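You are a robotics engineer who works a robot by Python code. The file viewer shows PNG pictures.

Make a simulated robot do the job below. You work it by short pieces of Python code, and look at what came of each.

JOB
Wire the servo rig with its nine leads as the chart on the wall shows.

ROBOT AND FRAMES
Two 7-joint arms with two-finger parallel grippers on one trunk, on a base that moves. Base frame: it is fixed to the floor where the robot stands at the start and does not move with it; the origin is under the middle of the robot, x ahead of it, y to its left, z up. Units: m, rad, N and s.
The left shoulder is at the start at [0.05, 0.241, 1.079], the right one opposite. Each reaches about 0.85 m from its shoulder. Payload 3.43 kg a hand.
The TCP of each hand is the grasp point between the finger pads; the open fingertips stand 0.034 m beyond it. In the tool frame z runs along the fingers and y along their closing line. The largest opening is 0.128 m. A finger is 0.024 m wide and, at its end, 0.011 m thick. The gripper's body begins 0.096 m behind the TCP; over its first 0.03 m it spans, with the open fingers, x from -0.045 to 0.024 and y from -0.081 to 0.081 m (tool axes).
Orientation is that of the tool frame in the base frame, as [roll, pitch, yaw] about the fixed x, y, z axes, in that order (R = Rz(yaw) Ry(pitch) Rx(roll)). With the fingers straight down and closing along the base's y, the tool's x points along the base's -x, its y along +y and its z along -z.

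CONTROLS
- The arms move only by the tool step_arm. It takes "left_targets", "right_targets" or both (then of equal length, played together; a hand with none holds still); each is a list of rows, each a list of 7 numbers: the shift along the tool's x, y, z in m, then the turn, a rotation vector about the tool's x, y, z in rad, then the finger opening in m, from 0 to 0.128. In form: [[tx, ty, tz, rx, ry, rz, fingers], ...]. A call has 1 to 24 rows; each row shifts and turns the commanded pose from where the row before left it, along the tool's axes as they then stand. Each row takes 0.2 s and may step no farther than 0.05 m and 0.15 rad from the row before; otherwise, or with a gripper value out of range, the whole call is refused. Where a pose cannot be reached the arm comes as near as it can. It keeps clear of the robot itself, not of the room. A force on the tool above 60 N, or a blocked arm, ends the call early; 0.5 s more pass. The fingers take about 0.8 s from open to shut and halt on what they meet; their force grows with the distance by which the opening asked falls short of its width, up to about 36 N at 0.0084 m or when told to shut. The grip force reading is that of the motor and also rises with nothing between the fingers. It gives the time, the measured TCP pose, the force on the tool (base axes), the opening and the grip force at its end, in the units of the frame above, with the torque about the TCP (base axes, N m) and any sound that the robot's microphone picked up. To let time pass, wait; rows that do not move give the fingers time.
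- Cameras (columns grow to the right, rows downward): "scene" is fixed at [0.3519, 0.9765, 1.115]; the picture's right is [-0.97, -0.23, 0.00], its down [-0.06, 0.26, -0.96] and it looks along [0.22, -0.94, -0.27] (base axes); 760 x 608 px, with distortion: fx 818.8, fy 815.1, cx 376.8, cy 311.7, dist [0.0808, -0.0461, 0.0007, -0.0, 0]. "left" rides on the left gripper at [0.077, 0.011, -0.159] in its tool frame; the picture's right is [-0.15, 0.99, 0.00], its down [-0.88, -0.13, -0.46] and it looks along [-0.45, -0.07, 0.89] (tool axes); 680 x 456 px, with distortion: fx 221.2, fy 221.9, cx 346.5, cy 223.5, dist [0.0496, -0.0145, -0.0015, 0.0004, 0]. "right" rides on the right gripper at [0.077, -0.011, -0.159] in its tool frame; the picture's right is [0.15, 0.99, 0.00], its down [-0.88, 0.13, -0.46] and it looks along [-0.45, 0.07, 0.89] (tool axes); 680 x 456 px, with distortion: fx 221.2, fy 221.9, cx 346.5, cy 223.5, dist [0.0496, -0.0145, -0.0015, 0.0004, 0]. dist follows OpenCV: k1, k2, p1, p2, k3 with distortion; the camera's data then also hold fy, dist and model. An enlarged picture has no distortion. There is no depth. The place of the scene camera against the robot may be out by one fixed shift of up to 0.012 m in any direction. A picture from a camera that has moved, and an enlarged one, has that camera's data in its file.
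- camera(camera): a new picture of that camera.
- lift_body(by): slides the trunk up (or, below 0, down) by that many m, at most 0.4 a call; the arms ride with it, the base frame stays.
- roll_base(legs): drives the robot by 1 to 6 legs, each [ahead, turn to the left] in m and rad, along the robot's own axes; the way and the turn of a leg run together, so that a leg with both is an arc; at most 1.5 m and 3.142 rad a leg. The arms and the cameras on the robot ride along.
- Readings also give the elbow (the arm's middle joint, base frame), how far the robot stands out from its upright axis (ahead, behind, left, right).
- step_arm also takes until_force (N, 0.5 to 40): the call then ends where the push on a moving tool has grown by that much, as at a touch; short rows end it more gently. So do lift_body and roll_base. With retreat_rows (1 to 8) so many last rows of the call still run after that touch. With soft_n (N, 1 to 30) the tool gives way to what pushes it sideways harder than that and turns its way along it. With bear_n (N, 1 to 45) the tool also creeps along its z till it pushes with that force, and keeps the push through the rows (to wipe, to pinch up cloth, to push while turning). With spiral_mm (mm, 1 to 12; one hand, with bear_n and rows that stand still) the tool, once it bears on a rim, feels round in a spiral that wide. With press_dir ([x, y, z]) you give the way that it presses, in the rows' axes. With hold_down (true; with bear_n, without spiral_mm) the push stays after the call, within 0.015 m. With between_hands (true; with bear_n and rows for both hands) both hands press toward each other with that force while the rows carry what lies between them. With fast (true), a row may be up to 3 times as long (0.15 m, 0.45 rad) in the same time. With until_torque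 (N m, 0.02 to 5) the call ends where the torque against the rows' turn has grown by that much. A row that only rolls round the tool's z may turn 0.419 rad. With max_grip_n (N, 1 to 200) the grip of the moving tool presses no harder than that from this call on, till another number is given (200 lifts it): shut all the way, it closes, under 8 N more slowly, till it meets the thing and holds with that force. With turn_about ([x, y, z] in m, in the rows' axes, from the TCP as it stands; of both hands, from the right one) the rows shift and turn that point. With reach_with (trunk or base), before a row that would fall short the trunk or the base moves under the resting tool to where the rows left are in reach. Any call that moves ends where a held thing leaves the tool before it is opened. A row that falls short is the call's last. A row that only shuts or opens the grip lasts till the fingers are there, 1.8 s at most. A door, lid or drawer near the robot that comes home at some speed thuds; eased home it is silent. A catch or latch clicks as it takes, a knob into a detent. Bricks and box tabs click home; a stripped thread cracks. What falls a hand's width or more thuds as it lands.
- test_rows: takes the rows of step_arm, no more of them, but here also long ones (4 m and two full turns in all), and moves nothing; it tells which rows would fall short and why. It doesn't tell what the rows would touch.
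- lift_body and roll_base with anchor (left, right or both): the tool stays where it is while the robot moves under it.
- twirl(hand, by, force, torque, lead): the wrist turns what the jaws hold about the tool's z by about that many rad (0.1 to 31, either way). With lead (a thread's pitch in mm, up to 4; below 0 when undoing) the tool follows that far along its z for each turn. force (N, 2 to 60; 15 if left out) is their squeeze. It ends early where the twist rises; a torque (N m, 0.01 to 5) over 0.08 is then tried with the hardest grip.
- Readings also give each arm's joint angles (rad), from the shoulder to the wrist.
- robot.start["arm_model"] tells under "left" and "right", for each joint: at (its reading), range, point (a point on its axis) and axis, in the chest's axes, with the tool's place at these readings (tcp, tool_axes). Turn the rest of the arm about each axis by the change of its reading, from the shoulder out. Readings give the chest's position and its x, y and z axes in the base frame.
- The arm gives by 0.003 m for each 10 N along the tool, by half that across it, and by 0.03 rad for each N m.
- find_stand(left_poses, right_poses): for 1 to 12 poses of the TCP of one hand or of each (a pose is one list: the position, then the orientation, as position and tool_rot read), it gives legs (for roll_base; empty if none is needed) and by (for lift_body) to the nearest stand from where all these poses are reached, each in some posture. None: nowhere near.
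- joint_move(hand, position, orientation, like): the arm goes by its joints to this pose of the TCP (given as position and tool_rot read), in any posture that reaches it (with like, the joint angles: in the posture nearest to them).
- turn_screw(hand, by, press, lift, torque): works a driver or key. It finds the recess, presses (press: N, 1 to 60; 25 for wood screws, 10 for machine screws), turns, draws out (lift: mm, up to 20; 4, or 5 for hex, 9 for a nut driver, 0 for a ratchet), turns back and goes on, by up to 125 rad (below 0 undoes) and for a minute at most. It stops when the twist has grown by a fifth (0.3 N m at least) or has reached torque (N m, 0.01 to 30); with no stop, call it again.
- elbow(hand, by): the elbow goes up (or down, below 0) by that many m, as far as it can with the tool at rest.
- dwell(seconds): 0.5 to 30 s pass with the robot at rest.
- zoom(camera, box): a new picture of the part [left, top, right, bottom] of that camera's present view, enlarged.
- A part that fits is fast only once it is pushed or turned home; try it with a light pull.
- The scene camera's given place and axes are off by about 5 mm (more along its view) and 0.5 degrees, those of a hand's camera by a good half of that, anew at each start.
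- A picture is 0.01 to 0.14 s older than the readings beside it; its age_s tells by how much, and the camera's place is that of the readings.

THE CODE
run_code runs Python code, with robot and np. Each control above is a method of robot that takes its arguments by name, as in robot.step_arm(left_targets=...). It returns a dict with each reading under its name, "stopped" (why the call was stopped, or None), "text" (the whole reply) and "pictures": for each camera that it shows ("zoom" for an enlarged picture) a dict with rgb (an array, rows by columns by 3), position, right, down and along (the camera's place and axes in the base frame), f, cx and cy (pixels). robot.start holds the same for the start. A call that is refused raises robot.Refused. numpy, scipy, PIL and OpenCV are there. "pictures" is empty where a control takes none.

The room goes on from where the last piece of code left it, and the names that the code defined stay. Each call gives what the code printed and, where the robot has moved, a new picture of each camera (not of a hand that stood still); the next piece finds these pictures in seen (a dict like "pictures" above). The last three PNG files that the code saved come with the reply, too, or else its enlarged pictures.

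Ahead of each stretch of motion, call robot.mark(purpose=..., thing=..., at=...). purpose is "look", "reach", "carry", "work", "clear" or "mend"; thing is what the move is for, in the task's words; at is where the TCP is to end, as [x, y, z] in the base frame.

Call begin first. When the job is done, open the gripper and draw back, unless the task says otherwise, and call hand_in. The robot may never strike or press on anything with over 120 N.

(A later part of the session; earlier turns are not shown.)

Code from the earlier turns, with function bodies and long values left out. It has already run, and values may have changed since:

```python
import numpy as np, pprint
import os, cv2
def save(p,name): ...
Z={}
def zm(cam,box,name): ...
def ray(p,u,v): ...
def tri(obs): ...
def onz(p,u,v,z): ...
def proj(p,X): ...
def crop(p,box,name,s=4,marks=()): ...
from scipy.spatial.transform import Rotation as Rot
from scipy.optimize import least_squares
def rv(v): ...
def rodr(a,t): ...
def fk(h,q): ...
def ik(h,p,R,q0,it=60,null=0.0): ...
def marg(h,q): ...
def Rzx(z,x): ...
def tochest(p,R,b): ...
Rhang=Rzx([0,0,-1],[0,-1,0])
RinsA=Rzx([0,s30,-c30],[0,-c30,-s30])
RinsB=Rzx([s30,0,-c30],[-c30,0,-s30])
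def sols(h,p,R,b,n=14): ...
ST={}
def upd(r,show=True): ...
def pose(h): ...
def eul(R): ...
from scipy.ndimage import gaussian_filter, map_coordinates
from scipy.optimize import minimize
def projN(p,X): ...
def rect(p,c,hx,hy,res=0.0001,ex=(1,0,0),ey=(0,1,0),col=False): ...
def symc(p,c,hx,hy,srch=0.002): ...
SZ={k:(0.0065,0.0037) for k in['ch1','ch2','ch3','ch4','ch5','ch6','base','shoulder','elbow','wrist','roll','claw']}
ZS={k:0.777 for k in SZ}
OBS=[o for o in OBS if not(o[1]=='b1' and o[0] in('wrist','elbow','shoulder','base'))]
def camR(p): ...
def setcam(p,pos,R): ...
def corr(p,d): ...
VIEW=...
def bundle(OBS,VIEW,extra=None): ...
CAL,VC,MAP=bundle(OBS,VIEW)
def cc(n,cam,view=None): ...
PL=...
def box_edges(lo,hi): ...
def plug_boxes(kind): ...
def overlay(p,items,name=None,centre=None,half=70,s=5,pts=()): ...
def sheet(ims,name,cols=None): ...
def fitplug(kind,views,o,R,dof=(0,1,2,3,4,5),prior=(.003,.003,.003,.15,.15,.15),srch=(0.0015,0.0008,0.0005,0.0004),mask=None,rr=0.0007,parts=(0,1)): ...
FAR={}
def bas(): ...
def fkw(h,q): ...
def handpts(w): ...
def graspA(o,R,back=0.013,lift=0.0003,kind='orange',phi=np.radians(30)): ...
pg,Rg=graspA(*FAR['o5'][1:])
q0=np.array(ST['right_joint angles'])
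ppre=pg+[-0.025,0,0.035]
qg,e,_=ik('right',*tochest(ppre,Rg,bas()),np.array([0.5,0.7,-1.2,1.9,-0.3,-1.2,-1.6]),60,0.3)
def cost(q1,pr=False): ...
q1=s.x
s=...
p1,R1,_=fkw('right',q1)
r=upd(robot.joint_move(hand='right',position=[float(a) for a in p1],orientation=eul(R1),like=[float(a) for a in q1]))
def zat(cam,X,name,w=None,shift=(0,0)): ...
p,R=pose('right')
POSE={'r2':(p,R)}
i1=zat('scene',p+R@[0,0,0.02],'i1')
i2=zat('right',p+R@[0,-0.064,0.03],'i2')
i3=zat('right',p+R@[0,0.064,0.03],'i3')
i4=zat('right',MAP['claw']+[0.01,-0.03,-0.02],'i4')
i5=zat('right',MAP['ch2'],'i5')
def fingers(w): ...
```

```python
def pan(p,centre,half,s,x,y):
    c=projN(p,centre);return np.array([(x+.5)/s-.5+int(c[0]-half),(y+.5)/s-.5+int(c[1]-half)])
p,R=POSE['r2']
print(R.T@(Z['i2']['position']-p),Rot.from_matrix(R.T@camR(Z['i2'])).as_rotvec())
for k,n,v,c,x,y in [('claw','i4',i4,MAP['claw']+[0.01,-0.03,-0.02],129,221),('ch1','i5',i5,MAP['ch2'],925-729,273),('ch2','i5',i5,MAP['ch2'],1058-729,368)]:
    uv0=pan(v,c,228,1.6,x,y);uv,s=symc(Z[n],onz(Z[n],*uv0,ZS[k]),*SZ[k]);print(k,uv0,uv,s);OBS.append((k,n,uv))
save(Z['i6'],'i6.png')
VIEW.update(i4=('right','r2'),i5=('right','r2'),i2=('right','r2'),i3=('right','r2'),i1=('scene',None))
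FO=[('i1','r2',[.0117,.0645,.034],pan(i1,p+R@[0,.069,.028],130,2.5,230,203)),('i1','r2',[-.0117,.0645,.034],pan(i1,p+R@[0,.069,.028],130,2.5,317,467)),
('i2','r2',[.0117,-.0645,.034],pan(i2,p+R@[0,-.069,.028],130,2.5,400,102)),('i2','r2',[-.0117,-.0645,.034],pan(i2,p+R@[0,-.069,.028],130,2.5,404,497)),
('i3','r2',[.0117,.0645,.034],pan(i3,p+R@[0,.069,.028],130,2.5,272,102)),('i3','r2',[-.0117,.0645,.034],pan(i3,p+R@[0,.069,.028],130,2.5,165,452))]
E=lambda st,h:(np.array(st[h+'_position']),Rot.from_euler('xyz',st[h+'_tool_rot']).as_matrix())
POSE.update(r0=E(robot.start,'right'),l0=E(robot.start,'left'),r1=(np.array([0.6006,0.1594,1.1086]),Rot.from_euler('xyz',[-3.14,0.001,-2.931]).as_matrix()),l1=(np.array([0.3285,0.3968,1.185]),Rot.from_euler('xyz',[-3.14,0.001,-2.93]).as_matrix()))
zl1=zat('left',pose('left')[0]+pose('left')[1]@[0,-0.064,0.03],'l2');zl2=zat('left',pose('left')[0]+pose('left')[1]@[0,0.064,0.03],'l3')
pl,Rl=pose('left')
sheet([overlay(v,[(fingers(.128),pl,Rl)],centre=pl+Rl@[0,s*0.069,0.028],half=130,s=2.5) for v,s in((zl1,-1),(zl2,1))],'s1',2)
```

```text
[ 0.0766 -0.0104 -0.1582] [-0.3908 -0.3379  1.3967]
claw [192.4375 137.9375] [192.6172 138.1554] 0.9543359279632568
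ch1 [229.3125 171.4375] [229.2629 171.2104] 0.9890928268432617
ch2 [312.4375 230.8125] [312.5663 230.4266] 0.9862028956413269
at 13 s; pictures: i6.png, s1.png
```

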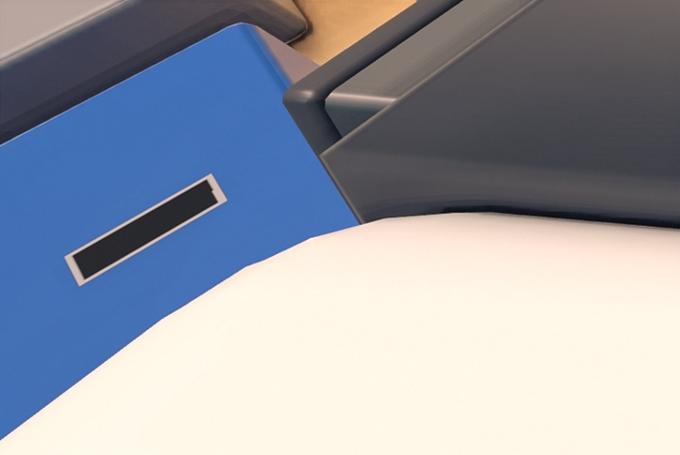

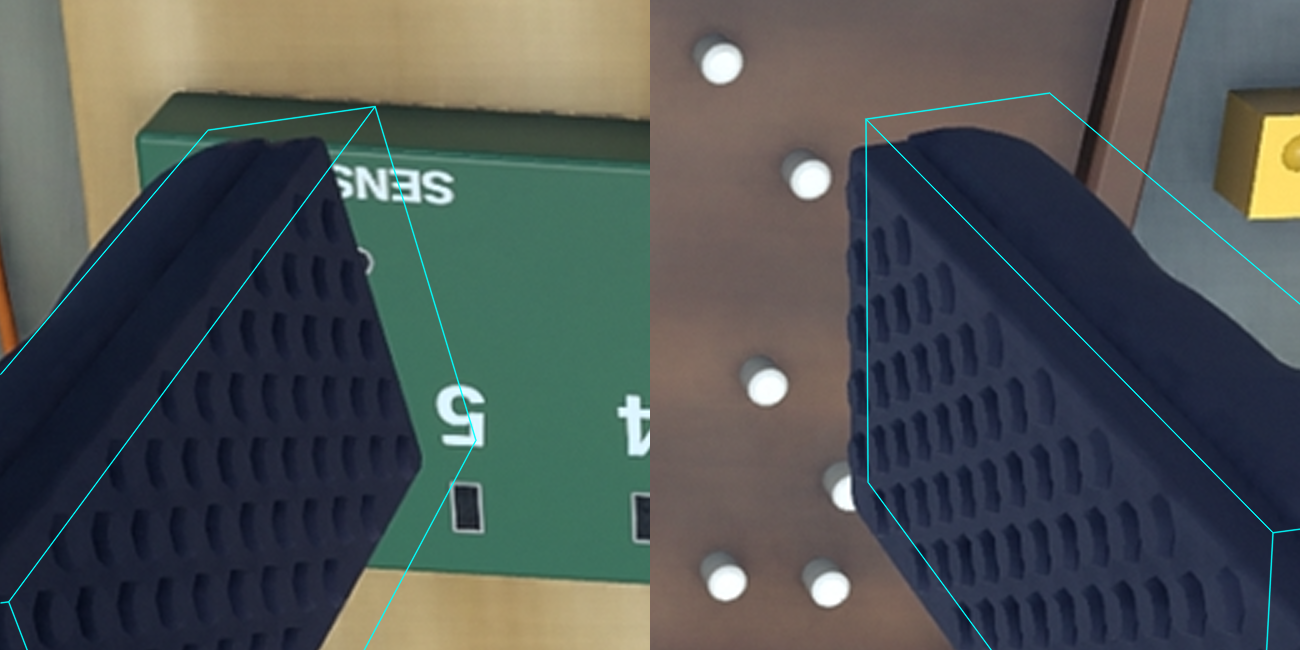

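```python
uv,s=symc(Z['i6'],onz(Z['i6'],146,230,0.7785),*SZ['C']);print(uv,s);OBS.append(('C','i6',uv))
VIEW.update(i6=('right','r2'),l2=('left','l1'),l3=('left','l1'))
FO+=[('l2','l1',[.0117,-.0645,.034],pan(zl1,pl+Rl@[0,-.069,.028],130,2.5,325,136)),('l2','l1',[-.0117,-.0645,.034],pan(zl1,pl+Rl@[0,-.069,.028],130,2.5,424,462)),
('l3','l1',[.0117,.0645,.034],pan(zl2,pl+Rl@[0,.069,.028],130,2.5,203,148)),('l3','l1',[-.0117,.0645,.034],pan(zl2,pl+Rl@[0,.069,.028],130,2.5,205,505))]
NOM={'right':(np.array([.077,-.011,-.159]),Rot.from_matrix(np.c_[[.146,.9893,0],[-.8809,.1297,-.4551],[-.4502,.0669,.8904]]).as_matrix()),'left':(np.array([.077,.011,-.159]),Rot.from_matrix(np.c_[[-.146,.9893,0],[-.8809,-.1297,-.4551],[-.4502,-.0669,.8904]]).as_matrix())}
def toolfromcam(h,p,g):
    t,Rc=NOM[h];t=t+Rc@g[:3];Rc=Rc@rv(g[3:]);Rt=camR(p)@Rc.T;return p['position']-Rt@t,Rt
def bundle2():
    names=sorted({o[0] for o in OBS});views=sorted({v[1] for v in VIEW.values() if v[1]});nv=len(views)
    X0=np.array([MAP[k] for k in names]);ci={'scene':0,'right':1,'left':2}
    first={v:[(n,c) for n,(c,vv) in VIEW.items() if vv==v][0] for v in views}
    def unpack(x): return x[:18].reshape(3,6),x[18:36].reshape(3,6),x[36:36+6*nv].reshape(-1,6),x[36+6*nv:].reshape(-1,3)
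    def f(x,pr=False):
        C,G,V,X=unpack(x);res=[];cams={}
        for n,(c,v) in VIEW.items(): cams[n]=corr(Z[n],C[ci[c]]+(V[views.index(v)] if v else 0))
        for k,n,uv in OBS: res+=list((projN(cams[n],X[names.index(k)])-uv)/0.2)
        T={v:toolfromcam(c,cams[n],G[ci[c]]) for v,(n,c) in first.items()}
        for n,v,pt,uv in FO:
            pt=np.array(pt)+np.sign(pt)*G[0,:3];e=projN(cams[n],T[v][0]+T[v][1]@pt)-uv;res+=list(e/1.0)
            if pr: print(n,e.round(1),end=' ')
        for v in views:
            if v in POSE:
                e=np.r_[T[v][0]-POSE[v][0],Rot.from_matrix(POSE[v][1].T@T[v][1]).as_rotvec()];res+=list(e/[.0007,.0007,.0007,.0015,.0015,.0015])
                if pr: print('\n',v,'tool-reading',e*1000,'V',V[views.index(v)]*1000,end='')
        res+=list(G[0]/[.0003,.0005,.0005,1,1,1])
        res+=list(C[0]/[.006,.006,.01,.008,.008,.008])
        for i in(1,2): res+=list(C[i]/[.003,.003,.005,.005,.005,.005])+list((C[i]-G[i])/[.001,.001,.001,.002,.002,.002])
        res+=list((V/[.0007,.0007,.0007,.0015,.0015,.0015]).ravel())
        for grp in(['ch1','ch2','ch3','ch4','ch5','ch6','hS','hD','hP','S','C','B'],['base','shoulder','elbow','wrist','roll','claw']):
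            z=np.array([X[names.index(k),2] for k in grp]);res+=list((z-z.mean())/0.00003)
        return np.array(res)
    s=least_squares(f,np.r_[np.zeros(36+6*nv),X0.ravel()],x_scale=0.001);f(s.x,True)
    C,G,V,X=unpack(s.x);print('\nrms px',np.sqrt(np.mean((s.fun[:2*len(OBS)]*0.2)**2)))
    return dict(zip(ci,C)),dict(zip(ci,G)),dict(zip(views,V)),dict(zip(names,X))
MAP0=MAP
CAL,GG,VC,MAP=bundle2()
pprint.pprint(CAL);pprint.pprint(GG);pprint.pprint(MAP)
```

```text
[146.5263 227.8242] 0.9380404353141785
i1 [-0.1 -1.3] i1 [-0.7  0.3] i2 [-0.4  1.1] i2 [ 0.5 -2.4] i3 [0.  0.4] i3 [-0.5  1.6] l2 [-0.4 -0.2] l2 [0.6 0.8] l3 [-0.1 -0.4] l3 [-0.1 -0.2] 
 l0 tool-reading [ 0.3491  0.4155 -0.4178 -0.9101  0.144   0.7848] V [-0.0579 -0.1008 -0.9698 -0.396   0.166  -0.2291]
 l1 tool-reading [ 0.3187 -0.1998  0.1125  0.3324  0.8231  0.4473] V [-0.0621 -0.1872  0.2452 -0.5874 -0.1992  0.0688]
 r0 tool-reading [-0.2983 -0.0765  1.0465 -0.0049 -1.2597 -1.2053] V [ 0.0379  0.1105 -0.0049 -0.7226 -0.3897 -0.1597]
 r1 tool-reading [ 0.9765 -0.5441 -0.1592 -0.6632  1.338  -0.1525] V [ 0.9383 -0.7381  0.1837  0.0282  0.2959  1.0525]
 r2 tool-reading [ 0.5719 -0.4367 -0.3906  1.1616 -0.5752 -0.3952] V [-0.4307  0.4111 -0.1377  1.1529  0.1132 -1.0471]
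rms px 0.06281661855873774
{'left': array([ 0.0001, -0.0005, -0.0056, -0.0028,  0.0001, -0.0011]),
 'right': array([ 0.0037, -0.0001,  0.0098,  0.0016,  0.0011,  0.0033]),
 'scene': array([ 0.0006,  0.0016, -0.004 ,  0.0049,  0.0009, -0.0005])}
{'left': array([ 0.0004,  0.    , -0.0044, -0.0015,  0.0002, -0.001 ]),
 'right': array([0.003 , 0.0004, 0.0101, 0.0011, 0.0013, 0.0041]),
 'scene': array([ 0.0001,  0.0003, -0.0004, -0.    ,  0.    , -0.    ])}
{'B': array([0.4067, 0.3735, 0.7768]),
 'C': array([0.4067, 0.2885, 0.7768]),
 'S': array([0.4067, 0.2036, 0.7768]),
 'base': array([0.6572, 0.3935, 0.7868]),
 'ch1': array([0.5627, 0.376 , 0.7768]),
 'ch2': array([0.5627, 0.341 , 0.7768]),
 'ch3': array([0.5627, 0.306 , 0.7768]),
 'ch4': array([0.5627, 0.271 , 0.7768]),
 'ch5': array([0.5627, 0.236 , 0.7768]),
 'ch6': array([0.5627, 0.201 , 0.7768]),
 'claw': array([0.6572, 0.1835, 0.7868]),
 'elbow': array([0.6572, 0.3095, 0.7868]),
 'hD': array([0.5117, 0.2885, 0.7767]),
 'hP': array([0.5117, 0.3585, 0.7768]),
 'hS': array([0.5117, 0.2186, 0.7768]),
 'roll': array([0.6572, 0.2255, 0.7868]),
 'shoulder': array([0.6572, 0.3515, 0.7868]),
 'wrist': array([0.6572, 0.2675, 0.7868])}
at 13 s; pictures: none, as the robot has not moved
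```

```python
from scipy.interpolate import CubicSpline, PchipInterpolator
from scipy.spatial.transform import RotationSpline, Slerp
TZ=0.7403
h3=cc('h3','right','r1');a1=cc('a1','scene')
for k,(kind,o,R) in list(FAR.items()):
    o=o+[-0.0008,0.0026,0];o[2]=TZ+PL[kind]['H']/2
    vs=[h3,a1] if k not in('o4','o6') else [h3,cc('i4','right','r2')] if k=='o6' else [h3]
    o,R,info=fitplug(kind,vs,o,np.eye(3),dof=(0,1,2,5) if len(vs)>1 else (0,1,5));FAR[k]=(kind,o,R)
    print(k,o,'bottom',round(o[2]-PL[kind]['H']/2,4),'yaw',round(eul(R)[2],3),info)
W={'right':0.128,'left':0.128}   # commanded openings
def curve(via):
    """via: list of (p,R[,w]); returns dense samples and the least number of rows"""
    P=np.array([v[0] for v in via]);Rs=Rot.from_matrix(np.array([v[1] for v in via]))
    seg=np.maximum(np.linalg.norm(np.diff(P,axis=0),axis=1)/0.05,(Rs[:-1].inv()*Rs[1:]).magnitude()/0.15)+1e-3
    t=np.r_[0,np.cumsum(np.sqrt(seg))];u=np.linspace(0,t[-1],400)
    if len(via)>2: Pd=PchipInterpolator(t,P)(u);Rd=Rs[0]*Rot.from_rotvec(PchipInterpolator(t,(Rs[0].inv()*Rs).as_rotvec())(u))
    else: Pd=P[0]+(P[1]-P[0])*(u/t[-1])[:,None];Rd=Slerp(t,Rs)(u)
    c=np.r_[0,np.cumsum(np.maximum(np.linalg.norm(np.diff(Pd,axis=0),axis=1)/0.05,(Rd[:-1].inv()*Rd[1:]).magnitude()/0.15)+1e-7)]
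    return u,t,Pd,Rd,c
def prof(n,ramp=2):
    v=np.minimum(1,np.minimum((np.arange(n)+1)/(ramp+1),(n-np.arange(n))/(ramp+1)));return np.cumsum(v)/v.sum()
def need(via,speed=0.93,ramp=2):
    c=curve(via)[4][-1];n=1
    while np.diff(np.r_[0,prof(n,ramp)]).max()*c>speed: n+=1
    return n
def mkrows(via,n,ws,ramp=2):
    u,t,Pd,Rd,c=curve(via);uu=np.interp(prof(n,ramp)*c[-1],c,u)
    Ps=np.array([np.interp(uu,u,Pd[:,i]) for i in range(3)]).T;Rs=Slerp(u,Rd)(np.clip(uu,u[0],u[-1])).as_matrix();w=np.interp(uu,t,ws)
    rows=[];p,R=via[0][:2]
    for pp,RR,ww in zip(Ps,Rs,w):
        rows.append([float(a) for a in np.r_[R.T@(pp-p),Rot.from_matrix(R.T@RR).as_rotvec(),ww]]);p,R=pp,RR
    return rows,Ps,Rs
def plan(h,targets,n=None,start=None,speed=0.93,ramp=2):
    via=[tuple(start or pose(h))]+[t[:2] for t in targets];ws=[W[h]]
    for t in targets: ws.append(t[2] if len(t)>2 else ws[-1])
    return mkrows(via,n or need(via,speed,ramp),ws,ramp)
def go(right=None,left=None,n=None,speed=0.93,start={},test=False,ramp=2,hold=0,show=True,**kw):
    T={h:t for h,t in(('right',right),('left',left)) if t}
    n=n or max(need([tuple(start.get(h) or pose(h))]+[t[:2] for t in tg],speed,ramp) for h,tg in T.items())
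    rows={h:plan(h,tg,n,start.get(h),ramp=ramp)[0] for h,tg in T.items()}
    for h in rows: rows[h]+=[[0,0,0,0,0,0,rows[h][-1][6]]]*hold
    if test:
        r=robot.test_rows(**{h+'_targets':v for h,v in rows.items()});print(n,r['text']);return r
    r=robot.step_arm(**{h+'_targets':v for h,v in rows.items()},**kw)
    for h in rows: W[h]=rows[h][-1][6]
    return upd(r,show)
pg,Rg=graspA(*FAR['o5'][1:])
ppre=pg+[-0.008,0,0.016]
go(right=[(pg+[-0.025,0,0.055],Rg,0.03),(ppre,Rg,0.019)],test=True)
pH=np.array([0.53,0.13,1.08])
go(right=[(ppre,Rg,0.019),(pg+[-0.04,0,0.12],Rg),(pH,Rhang),(np.array([0.657,0.34,0.84]),RinsA)],n=24,test=True);
```

```text
white [ 0.7045 -0.0557  0.7451] bottom 0.7401 yaw -0.016 n 244 med 0.10 mm inl 0.82
blue [ 0.6707 -0.0317  0.744 ] bottom 0.74 yaw 0.004 n 293 med 0.11 mm inl 0.75
red [ 0.7085 -0.0077  0.7455] bottom 0.74 yaw -0.005 n 254 med 0.10 mm inl 0.89
o1 [0.6647 0.0162 0.7441] bottom 0.7401 yaw -0.017 n 232 med 0.11 mm inl 0.86
o2 [0.7007 0.0401 0.744 ] bottom 0.74 yaw -0.019 n 231 med 0.12 mm inl 0.86
o3 [0.6541 0.0635 0.7441] bottom 0.7401 yaw -0.011 n 230 med 0.13 mm inl 0.80
o4 [0.7006 0.0883 0.7443] bottom 0.7403 yaw -0.019 n 116 med 0.13 mm inl 0.85
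o5 [0.6646 0.1125 0.744 ] bottom 0.74 yaw 0.007 n 203 med 0.09 mm inl 0.93
o6 [0.709  0.1494 0.7443] bottom 0.7403 yaw 0.064 n 224 med 0.10 mm inl 0.92
8 every row is in reach
24 every row is in reach
at 13 s; pictures: scene
```

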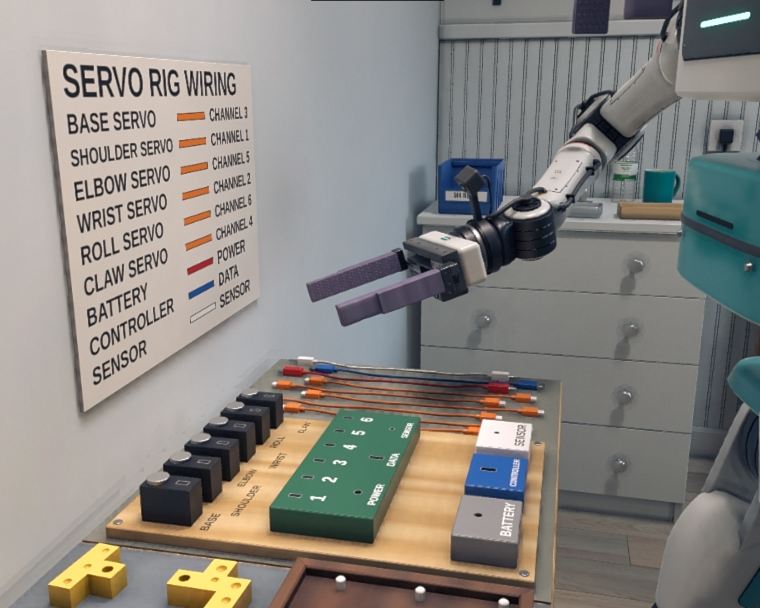

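```python
TZ=0.7401
r=go(right=[(pg+[-0.025,0,0.06],Rg,0.024),(ppre,Rg,0.019)],n=11)
print(ST['right_elbow'],ST['chest position'])
def hview(h,pt,name,w=None):
    """hand-camera close-up round a point given in tool axes; returns the view and the tool pose that goes with it"""
    p,R=pose(h);v=zat(h,p+R@np.array(pt),name,w);return v,toolfromcam(h,v,GG[h])
v,(p,R)=hview('right',[-0.01,0,0.04],'j1');print('tool by camera',p,'target',ppre,'rot err',Rot.from_matrix(Rg.T@R).as_rotvec())
sv=zat('scene',FAR['o5'][1],'j2')
sheet([overlay(v,[FAR['o5'],(fingers(.019),p,R,(0,255,0))],centre=FAR['o5'][1],half=150,s=2.5),overlay(sv,[FAR['o5'],(fingers(.019),p,R,(0,255,0))],centre=FAR['o5'][1]+[-.015,0,.01],half=250,s=1.5)],'s1')
```

```text
t 15.8 stopped None
  right [0.6193, 0.1125, 0.7849] [-3.137, -1.044, -0.001] F [0.4, 1.3, 0.0] w 0.0187 0.1 q [ 0.4   0.66 -1.18  1.93 -0.43 -1.32 -1.6 ]
  left [0.3285, 0.3967, 1.185] [-3.14, 0.001, -2.93] F [-0.2, -0.1, -0.3] w 0.128 0.0 q [ 2.02  0.66 -1.14  2.09 -0.86  1.94 -1.49]
[0.3379, -0.1721, 0.9476] [0.096, 0.2012, 1.18]
tool by camera [0.6206 0.1138 0.7868] target [0.6202 0.1123 0.784 ] rot err [-0.0008 -0.003   0.0027]
at 16 s; pictures: scene, right, s1.png
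```

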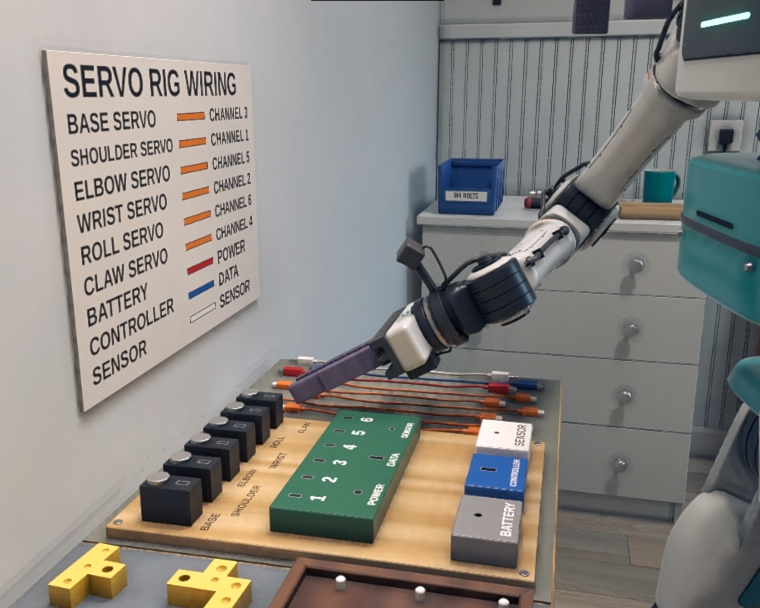

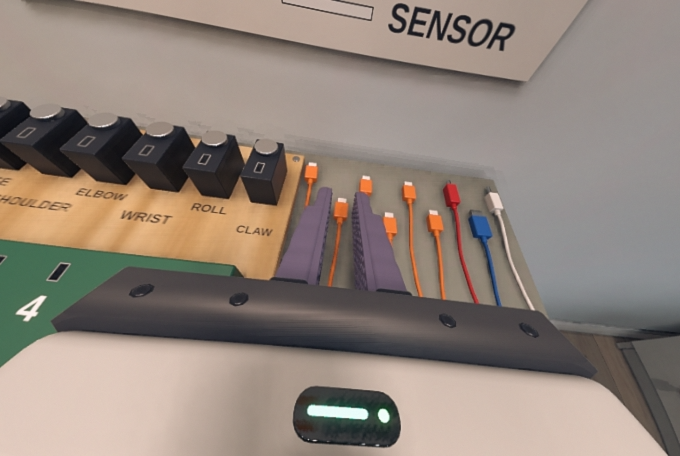

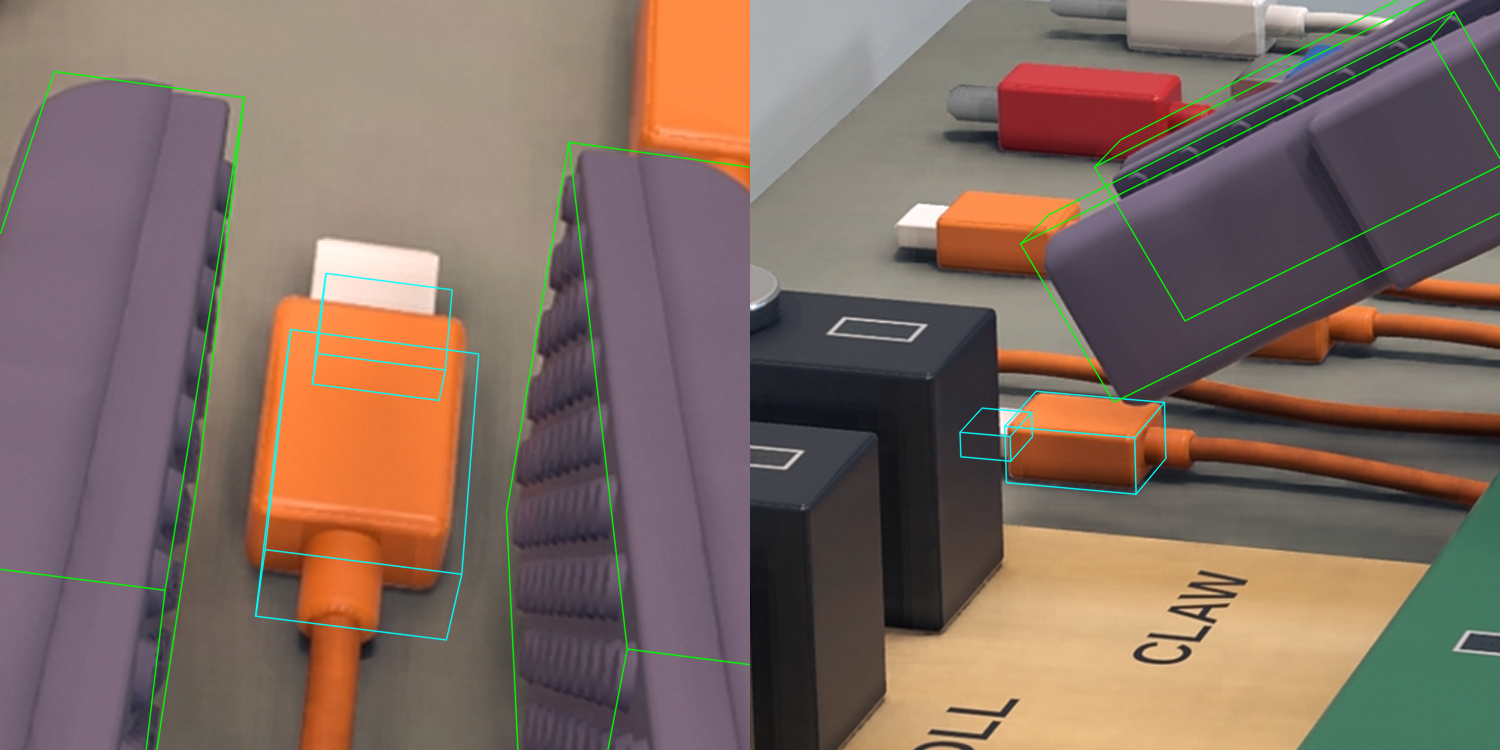

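```python
ims=[]
for k,n,c,v in [('claw','i4','right','r2'),('ch1','i5','right','r2'),('ch3','c2','scene',None),('hD','c2','scene',None),('hP','c2','scene',None),('hS','c2','scene',None),('C','c3','scene',None),('B','c3','scene',None)]:
    I=rect(cc(n,c,v),MAP[k],0.009,0.006,0.00005);m=I[:,110:131].mean(1);l=I[170:191].mean(0)
    fx=lambda a:(np.argmax(a[len(a)//2:])+len(a)//2-np.argmax(a[:len(a)//2]))*0.05
    print(k,fx(m),fx(l));ims.append(rect(cc(n,c,v),MAP[k],0.009,0.006,0.00005,col=True))
sheet(ims,'s1',4)
```

```text
claw 10.3 5.300000000000001
ch1 10.3 5.3500000000000005
ch3 10.350000000000001 5.3500000000000005
hD 14.0 6.4
hP 7.300000000000001 7.25
hS 5.25 5.2
C 14.0 6.4
B 7.2 7.3500000000000005
at 16 s; pictures: s1.png
```

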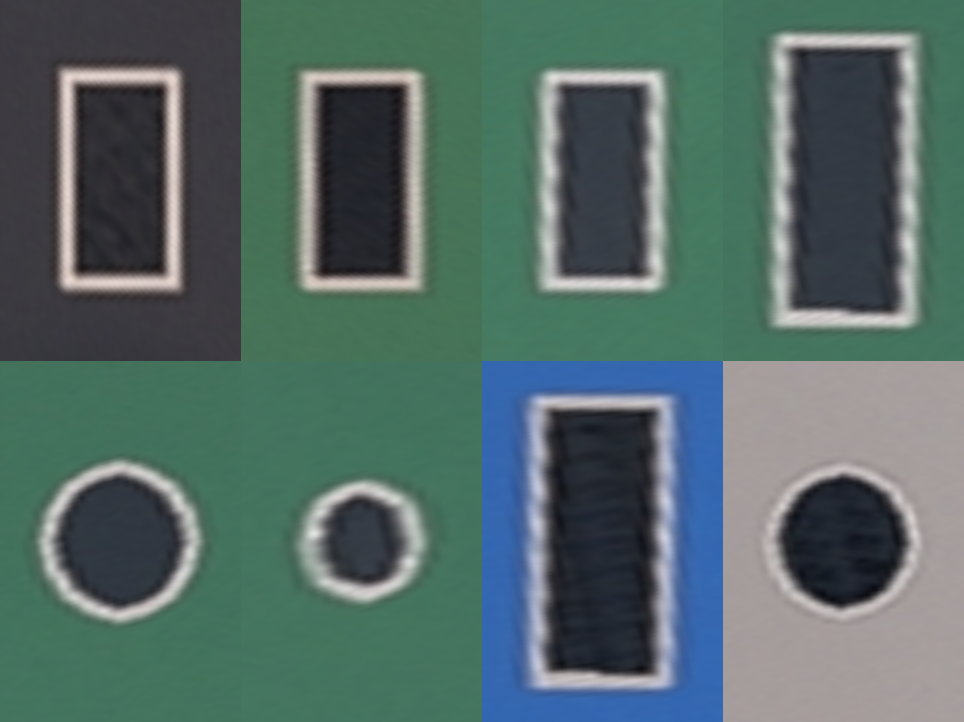

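```python
RES=0.00015
def hp(I): return gaussian_filter(I,1.3)-gaussian_filter(I,9)
def match(p,lm,srch):
    c,hx,hy,T=lm[:4];n=int(round(srch/RES));nx=(T.shape[0]-1)//2;ny=(T.shape[1]-1)//2
    I=hp(rect(p,c,(nx+n)*RES,(ny+n)*RES,RES));S=cv2.matchTemplate(I,T,cv2.TM_CCOEFF_NORMED)
    i,j=np.unravel_index(S.argmax(),S.shape)
    if i in(0,S.shape[0]-1) or j in(0,S.shape[1]-1): return None,0
    di=0.5*(S[i-1,j]-S[i+1,j])/(S[i-1,j]-2*S[i,j]+S[i+1,j]);dj=0.5*(S[i,j-1]-S[i,j+1])/(S[i,j-1]-2*S[i,j]+S[i,j+1])
    return projN(p,c+np.array([(i+di-n)*RES,(j+dj-n)*RES,0])),float(S.max())
def mklm(p,c,hx,hy):
    nx=int(hx/RES);ny=int(hy/RES);m=25
    return [np.array(c),hx,hy,hp(rect(p,c,(nx+m)*RES,(ny+m)*RES,RES))[m:-m,m:-m].copy()]
sc1,sc2,sc3=[cc(n,'scene') for n in('c1','c2','c3')];H1,H2,H4=[cc(n,'right','r1') for n in('h1','h2','h4')]
LM={}
for k in MAP:
    src=sc1 if k in('base','shoulder','elbow','wrist','roll','claw') else sc3 if k in 'SCB' else sc2
    LM[k]=mklm(src,MAP[k],SZ[k][0]+.0003,SZ[k][1]+.0005)
txt={'t1':(H1,566,328,sc2,0.7768,.008,.006),'t2':(H1,495,300,sc2,0.7768,.008,.006),'t3':(H1,422,271,sc2,0.7768,.008,.006),'t4':(H1,348,240,sc2,0.7768,.008,.006),'t5':(H1,271,210,sc2,0.7768,.008,.006),'t6':(H1,193,178,sc2,0.7768,.008,.006),
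'tP':(H1,591,206,sc2,0.7768,.005,.016),'tD':(H1,443,141,sc2,0.7768,.005,.012),'tS':(H1,283,72,sc2,0.7768,.005,.016),
'tclaw':(H2,156,50,sc1,0.752,.005,.014),'troll':(H2,241,125,sc1,0.752,.005,.013),'twrist':(H2,350,125,sc1,0.752,.005,.016),'telbow':(H2,426,196,sc1,0.752,.005,.016),'tshould':(H2,536,194,sc1,0.752,.005,.02),'tbase':(H2,605,262,sc1,0.752,.005,.013),
'tSb':(H4,173,102,sc3,0.7768,.006,.02),'tCb':(H4,387,210,sc3,0.7768,.005,.02),'tBb':(H4,587,314,sc3,0.7768,.006,.02)}
for k,(pt,u,v,ps,z,hx,hy) in txt.items():
    c=onz(pt,u,v,z)
    for it in range(3):
        lm=mklm(ps,c,hx,hy);uv,s=match(pt,lm,0.005);c,rr_=tri([(ps,*projN(ps,c)),(pt,*uv)])
    LM[k]=mklm(ps,c,hx,hy);print(k,c,round(s,2),rr_)
def locate(h,verbose=True,maxz=7):
    full=robot.camera(camera=h)['pictures'][h];pc=corr(full,CAL[h]);todo={}
    for k,lm in LM.items():
        if (lm[0]-pc['position'])@pc['along']<0.05: continue
        u,v=proj(pc,lm[0]);lim=(262+(u-120)*0.085 if h=='right' else 298-(u-165)*0.095)
        if 15<u<665 and 12<v<lim: todo[k]=np.array([u,v])
    obs=[];nz=0
    while todo and nz<maxz:
        U=np.array(list(todo.values()));best=max(((np.all(np.abs(U-(c+d))<[56,33],axis=1).sum(),tuple(c+d)) for c in U for d in([0,0],[35,0],[-35,0],[0,20],[0,-20],[35,20],[-35,-20],[35,-20],[-35,20])));c=np.array(best[1])
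        l=int(min(max(c[0]-85,0),510));t=int(min(max(c[1]-57,0),342))
        z=corr(robot.zoom(camera=h,box=[l,t,l+170,t+114])['pictures']['zoom'],CAL[h]);nz+=1
        for k in [k for k in todo if np.all(np.abs(todo[k]-c)<[56,33])]:
            del todo[k];uv,s=match(z,LM[k],0.005)
            if s>0.72: obs.append((k,z,uv,s))
    p0,R0=pose(h)
    def f(d):
        e=[(projN(corr(z,d),LM[k][0])-uv)/0.35 for k,z,uv,s in obs];p,R=toolfromcam(h,corr(pc,d),GG[h])
        return np.r_[np.ravel(e),d/[.001,.001,.001,.0015,.0015,.0015],(p-p0)/0.0009,Rot.from_matrix(R0.T@R).as_rotvec()/0.0015]
    s=least_squares(f,np.zeros(6),x_scale=1e-3)
    if obs:
        s=least_squares(f,s.x,x_scale=1e-3,loss='soft_l1');e=np.linalg.norm(s.fun[:2*len(obs)].reshape(-1,2),axis=1)*0.35
        bad=[o[0] for o,ee in zip(obs,e) if ee>1.5];obs=[o for o,ee in zip(obs,e) if ee<=1.5];s=least_squares(f,s.x,x_scale=1e-3)
    else: bad=[]
    p,R=toolfromcam(h,corr(pc,s.x),GG[h]);DV[h]=s.x;TRUE[h]=(p,R)
    cov=np.linalg.inv(s.jac.T@s.jac)
    if verbose: print('locate',h,len(obs),'marks, rms %.2f px'%(np.sqrt(np.mean(s.fun[:2*len(obs)]**2))*0.35 if obs else 0),'bad',bad,'tool',p,'- reading (mm)',((p-p0)*1000).round(1),'sd',(np.sqrt(np.diag(cov))*1000).round(2))
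    return p,R
DV={};TRUE={}
def hv(h,pt,name='tmp',w=None):
    p,R=TRUE[h];return corr(zat(h,p+R@np.array(pt),name,w),DV[h])
p,R=locate('right');v=hv('right',[-0.01,0,0.04])
print(Rot.from_matrix(Rg.T@R).as_rotvec())
o,Ro,info=fitplug('orange',[v],*FAR['o5'][1:],dof=(0,1,5));print(o,eul(Ro),info,FAR['o5'][1])
sheet([overlay(v,[FAR['o5'],(fingers(.019),p,R,(0,255,0))],centre=FAR['o5'][1],half=150,s=2.5),overlay(sv,[FAR['o5'],(fingers(.019),p,R,(0,255,0))],centre=FAR['o5'][1]+[-.015,0,.01],half=250,s=1.5)],'s1')
```

```text
t1 [0.5415 0.3757 0.7766] 0.99 [0.0, 0.0]
t2 [0.5419 0.3408 0.7766] 0.99 [0.0, 0.0]
t3 [0.5423 0.3058 0.7766] 0.99 [0.0, 0.0]
t4 [0.542  0.2707 0.7766] 0.99 [0.0, 0.0]
t5 [0.5426 0.2356 0.7766] 0.99 [0.0, 0.0]
t6 [0.5426 0.2006 0.7766] 0.99 [0.0, 0.0]
tP [0.4956 0.3586 0.7766] 0.99 [0.0, 0.0]
tD [0.4953 0.2894 0.7767] 0.99 [0.0, 0.0]
tS [0.4953 0.2184 0.7767] 0.98 [0.0, 0.0]
tclaw [0.6172 0.1849 0.7526] 0.98 [0.0, 0.0]
troll [0.633  0.2275 0.7526] 0.99 [0.0, 0.0]
twrist [0.6177 0.2689 0.7527] 0.99 [0.0, 0.0]
telbow [0.6337 0.3108 0.7527] 0.99 [0.0, 0.0]
tshould [0.6172 0.353  0.7527] 0.99 [0.0, 0.0]
tbase [0.6334 0.3948 0.7527] 0.99 [0.0, 0.0]
tSb [0.3826 0.2034 0.7766] 0.99 [0.0, 0.0]
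tCb [0.3829 0.288  0.7766] 0.99 [0.0, 0.0]
tBb [0.3839 0.3734 0.7766] 0.99 [0.0, 0.0]
locate right 9 marks, rms 0.09 px bad [] tool [0.6194 0.1127 0.7845] - reading (mm) [ 0.1  0.2 -0.4] sd [0.09 0.18 0.2  0.82 0.66 0.39]
[-0.0018 -0.0038  0.0028]
[0.6647 0.1125 0.744 ] [0.0, 0.0, 0.007995515086317856] n 110 med 0.06 mm inl 0.95 [0.6646 0.1125 0.744 ]
at 16 s; pictures: s1.png
```

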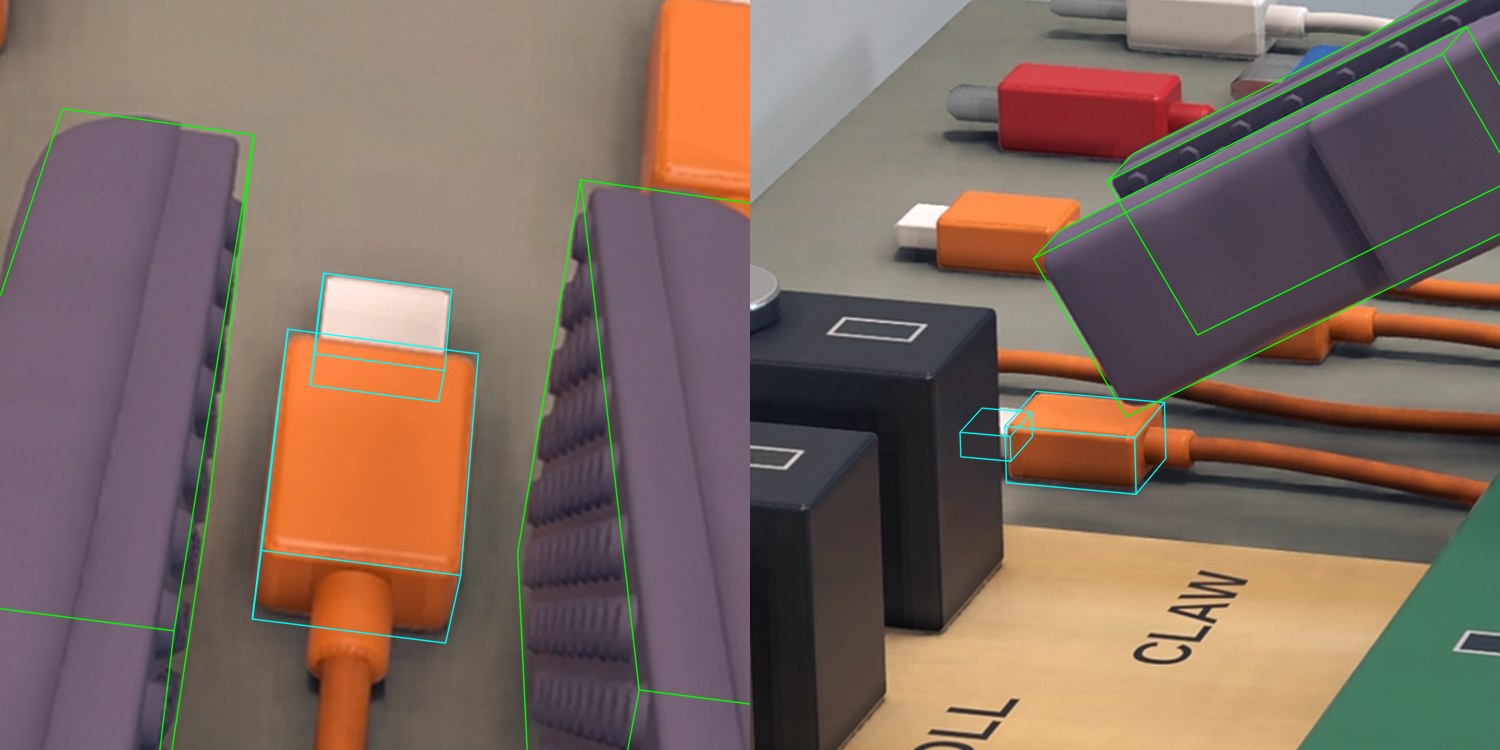

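```python
def shut(h,w=0.0,**kw):
    r=robot.step_arm(**{h+'_targets':[[0,0,0,0,0,0,w]]},**kw);W[h]=w;return upd(r)
def fmask(h,w):
    p,R=TRUE[h]
    def mask(cam,X):
        keep=np.ones(len(X),bool);c=R.T@(cam['position']-p);Xt=(X-p)@R
        for lo,hi in [([-.0125,w/2+.0003,-.1],[.0125,w/2+.013,.0345]),([-.0125,-w/2-.013,-.1],[.0125,-w/2-.0003,.0345])]:
            D=c-Xt;D/=np.linalg.norm(D,axis=1)[:,None];t1=(np.array(lo)-.0005-Xt)/(D+1e-12);t2=(np.array(hi)+.0005-Xt)/(D+1e-12)
            keep&=~((np.maximum(t1,t2).min(1)>np.maximum(np.minimum(t1,t2).max(1),0)))
        return keep
    return mask
pg,Rg=graspA(o,Ro,lift=0.0005)
r=go(right=[(pg+[-0.002,0,0.007],Rg),(pg,Rg)],n=4,start=TRUE)
r=shut('right')
p,R=locate('right');v=hv('right',[-0.005,0,0.04]);sv=zat('scene',FAR['o5'][1],'j2');print(pg)
wd=ST['right_grip_width']
sheet([overlay(v,[FAR['o5'],(fingers(wd),p,R,(0,255,0))],centre=FAR['o5'][1],half=150,s=2.5),overlay(sv,[FAR['o5'],(fingers(wd),p,R,(0,255,0))],centre=FAR['o5'][1]+[-.015,0,.01],half=250,s=1.5)],'s1')
```

```text
t 17.0 stopped None
  right [0.6296, 0.1126, 0.7682] [-3.138, -1.046, 0.008] F [0.9, 0.8, -0.2] w 0.0187 0.0 q [ 0.41  0.65 -1.19  1.86 -0.44 -1.26 -1.58]
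  left [0.3285, 0.3967, 1.1851] [-3.14, 0.001, -2.93] F [-0.1, 0.1, 0.5] w 0.128 0.0 q [ 2.02  0.66 -1.14  2.09 -0.86  1.94 -1.49]
t 17.8 stopped None
  right [0.6295, 0.1121, 0.7683] [-3.14, -1.046, 0.008] F [0.6, 0.0, -0.2] w 0.0118 36.0 q [ 0.41  0.65 -1.19  1.86 -0.44 -1.26 -1.58]
  left [0.3285, 0.3967, 1.1851] [-3.14, 0.001, -2.93] F [-0.2, 0.2, 0.1] w 0.128 0.1 q [ 2.02  0.66 -1.14  2.09 -0.86  1.94 -1.49]
locate right 8 marks, rms 0.11 px bad [] tool [0.629  0.1121 0.7682] - reading (mm) [-0.5  0.  -0.1] sd [0.09 0.16 0.18 0.79 0.7  0.42]
[0.6283 0.1122 0.768 ]
at 18 s; pictures: scene, right, s1.png
```

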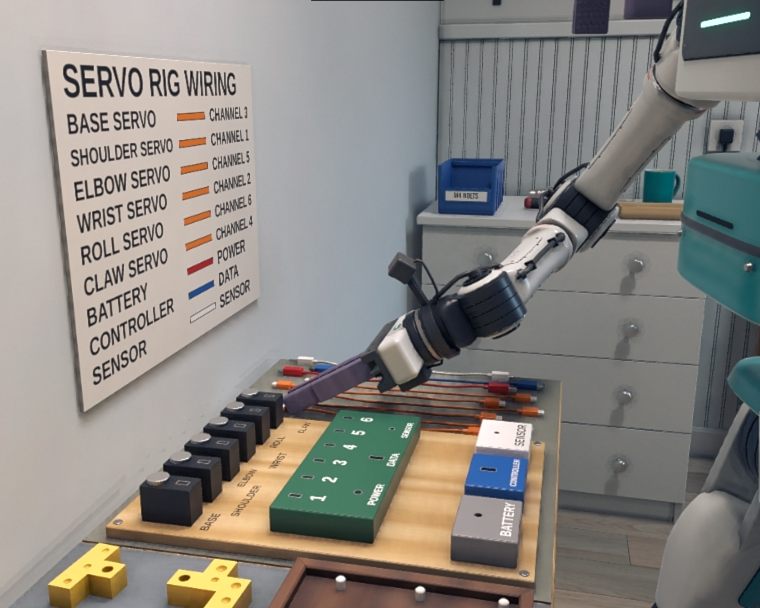

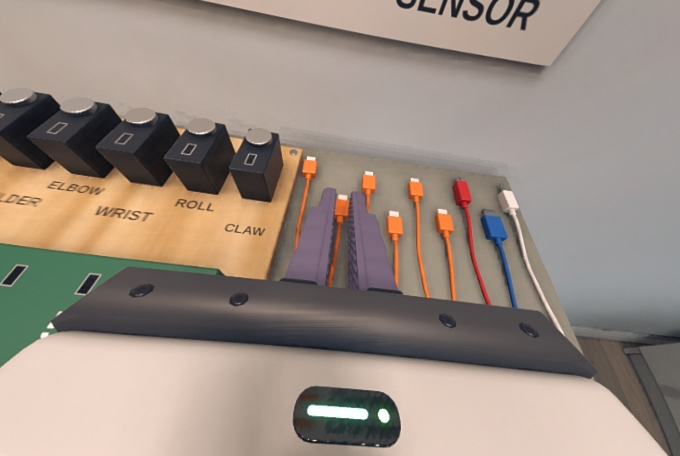

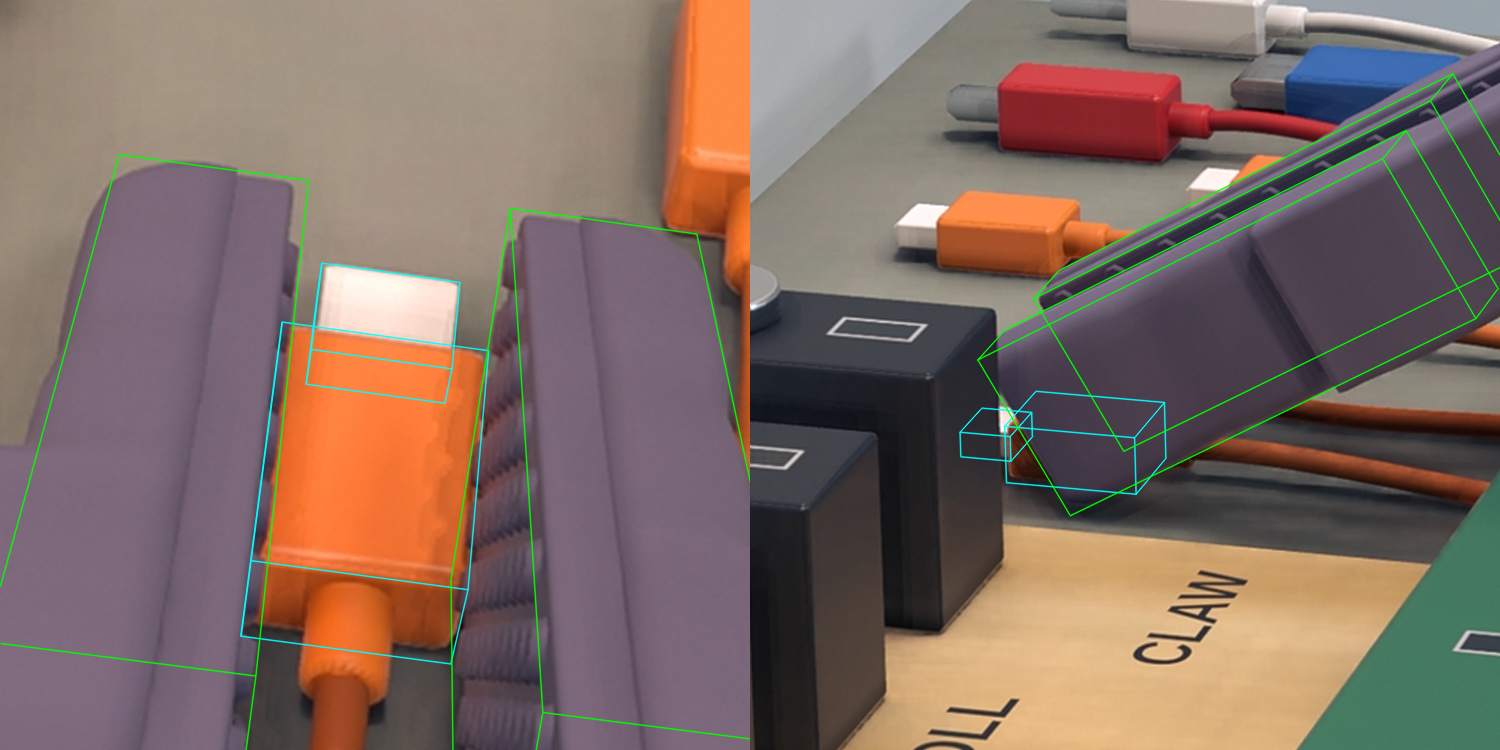

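```python
def slerp(Ra,Rb,s): return Ra@rv(s*Rot.from_matrix(Ra.T@Rb).as_rotvec())
INH={}
o2_,R2_,info=fitplug('orange',[v],o,Ro,dof=(0,1,5),mask=fmask('right',wd));print(o2_,eul(R2_),info)
INH['right']=(R.T@(o2_-p),R.T@R2_);print(INH['right'][0],INH['right'][1])
pH=np.array([0.565,0.14,1.07])
rt=[(pg+[-0.035,0,0.09],slerp(Rg,Rhang,0.15)),(np.array([0.555,0.08,0.98]),slerp(Rg,Rhang,0.7)),(pH,Rhang)]
lt=[(np.array([0.48,0.27,0.93]),RinsB,0.024)]
print(need([pose('right')]+rt),need([pose('left')]+[t[:2] for t in lt]))
go(right=rt,left=lt,n=20,test=True);
```

```text
[0.665  0.1125 0.744 ] [0.0, 0.0, 0.035060322562868895] n 44 med 0.10 mm inl 0.89
[-0.0028  0.      0.0433] [[ 0.5022 -0.0119  0.8647]
 [-0.023  -0.9997 -0.0004]
 [ 0.8645 -0.0197 -0.5023]]
16 9
20 right hand would fall short: row 9, 10, 11, 12, 13, 14, 15, 16, 17, 18, 19, 20 (row 9: the arm would meet the robot's body; short by 0.005 m and 0.035 rad; another posture of the arm reaches the last pose; with reach_with the robot looks for a place from which the rows are in reach)
at 18 s; pictures: scene
```

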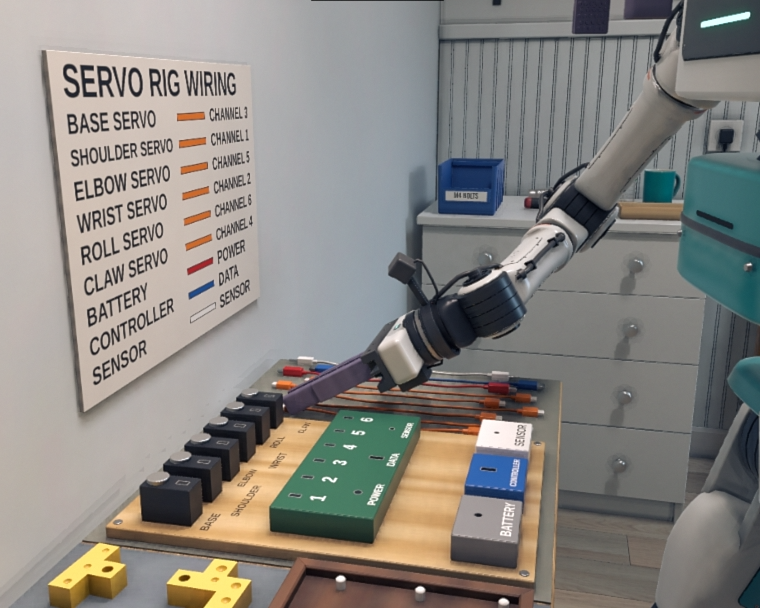

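```python
def sim(h,targets,n=None,q=None,null=0.0,start=None):
    rows,Ps,Rs=plan(h,targets,n,start);q=np.array(ST[h+'_joint angles'] if q is None else q);out=[]
    for pp,RR in zip(Ps,Rs):
        q,e,_=ik(h,*tochest(pp,RR,bas()),q,12,null);P=fkw(h,q)[2];print(pp.round(3),q.round(2),'e %.3f'%e,'el',P[3].round(2),'wr',P[5].round(2))
    return q
sim('right',rt,20)
for nm,t in {'right only':rt,
 'b':[(pg+[-0.01,0,0.07],slerp(Rg,Rhang,0.25)),(np.array([0.59,0.08,0.95]),slerp(Rg,Rhang,0.75)),(pH,Rhang)],
 'c':[(pg+[-0.01,0,0.07],slerp(Rg,Rhang,0.25)),(np.array([0.59,0.08,0.93]),slerp(Rg,RinsA,0.7)),(pH,slerp(Rhang,RinsA,0.5))],
 'd':[(pg+[-0.01,0,0.07],slerp(Rg,Rhang,0.25)),(np.array([0.60,0.08,0.90]),slerp(Rg,Rhang,0.8)),(pH+[0.03,0,0],Rhang)],
 }.items():
    print(nm,end=': ');go(right=t,n=20,test=True)
```

```text
[0.625 0.112 0.779] [ 0.41  0.66 -1.18  1.91 -0.42 -1.3  -1.59] e 0.000 el [ 0.34 -0.17  0.95] wr [0.42 0.11 0.9 ]
[0.616 0.112 0.8  ] [ 0.41  0.66 -1.15  1.99 -0.38 -1.4  -1.62] e 0.000 el [ 0.34 -0.17  0.95] wr [0.42 0.12 0.92]
[0.603 0.112 0.832] [ 0.42  0.63 -1.1   2.1  -0.3  -1.55 -1.64] e 0.000 el [ 0.34 -0.17  0.95] wr [0.41 0.13 0.97]
[0.593 0.112 0.858] [ 0.44  0.59 -1.04  2.17 -0.23 -1.7  -1.65] e 0.000 el [ 0.35 -0.15  0.94] wr [0.41 0.14 1.  ]
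[0.586 0.111 0.876] [ 0.46  0.54 -0.98  2.21 -0.17 -1.82 -1.64] e 0.000 el [ 0.35 -0.14  0.94] wr [0.41 0.14 1.03]
[0.58  0.107 0.891] [ 0.48  0.5  -0.92  2.23 -0.12 -1.93 -1.63] e 0.000 el [ 0.36 -0.13  0.94] wr [0.41 0.15 1.05]
[0.575 0.103 0.903] [ 0.49  0.45 -0.85  2.24 -0.08 -2.01 -1.61] e 0.010 el [ 0.36 -0.11  0.93] wr [0.42 0.15 1.08]
[0.571 0.099 0.915] [ 0.5   0.39 -0.77  2.25 -0.05 -2.01 -1.6 ] e 0.062 el [ 0.37 -0.1   0.93] wr [0.43 0.15 1.1 ]
[0.566 0.095 0.926] [ 0.51  0.33 -0.7   2.26 -0.03 -2.01 -1.6 ] e 0.116 el [ 0.37 -0.08  0.93] wr [0.43 0.15 1.12]
[0.563 0.09  0.936] [ 0.55  0.29 -0.63  2.26  0.01 -2.01 -1.57] e 0.174 el [ 0.38 -0.06  0.93] wr [0.44 0.14 1.14]
[0.56  0.086 0.947] [ 0.62  0.27 -0.6   2.27  0.1  -2.01 -1.47] e 0.235 el [ 0.39 -0.06  0.94] wr [0.44 0.14 1.17]
[0.557 0.083 0.958] [ 0.77  0.38 -0.65  2.26  0.44 -2.01 -1.16] e 0.258 el [ 0.43 -0.08  0.98] wr [0.45 0.13 1.19]
[0.555 0.081 0.97 ] [ 1.15  0.69 -1.07  2.17  1.03 -2.01 -0.65] e 0.054 el [ 0.46 -0.16  1.09] wr [0.48 0.13 1.19]
[0.555 0.08  0.984] [ 1.3   0.74 -1.17  2.13  1.21 -2.01 -0.54] e 0.007 el [ 0.47 -0.17  1.12] wr [0.49 0.12 1.21]
[0.555 0.084 1.   ] [ 1.36  0.74 -1.16  2.07  1.31 -2.01 -0.47] e 0.002 el [ 0.47 -0.16  1.14] wr [0.51 0.12 1.23]
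[0.556 0.092 1.016] [ 1.4   0.72 -1.14  2.01  1.41 -2.01 -0.41] e 0.001 el [ 0.47 -0.16  1.15] wr [0.52 0.12 1.25]
[0.558 0.104 1.033] [ 1.45  0.69 -1.13  1.93  1.49 -2.01 -0.34] e 0.001 el [ 0.48 -0.15  1.16] wr [0.53 0.12 1.27]
[0.56  0.12  1.051] [ 1.49  0.64 -1.12  1.84  1.56 -2.01 -0.27] e 0.001 el [ 0.48 -0.14  1.17] wr [0.55 0.13 1.29]
[0.563 0.133 1.063] [ 1.52  0.61 -1.12  1.78  1.6  -2.01 -0.23] e 0.000 el [ 0.49 -0.13  1.17] wr [0.56 0.14 1.3 ]
[0.565 0.14  1.07 ] [ 1.53  0.59 -1.11  1.74  1.62 -2.01 -0.2 ] e 0.000 el [ 0.49 -0.12  1.18] wr [0.57 0.14 1.31]
right only: 20 every row is in reach
b: 20 every row is in reach
c: 20 every row is in reach
d: 20 every row is in reach
at 18 s; pictures: scene
```

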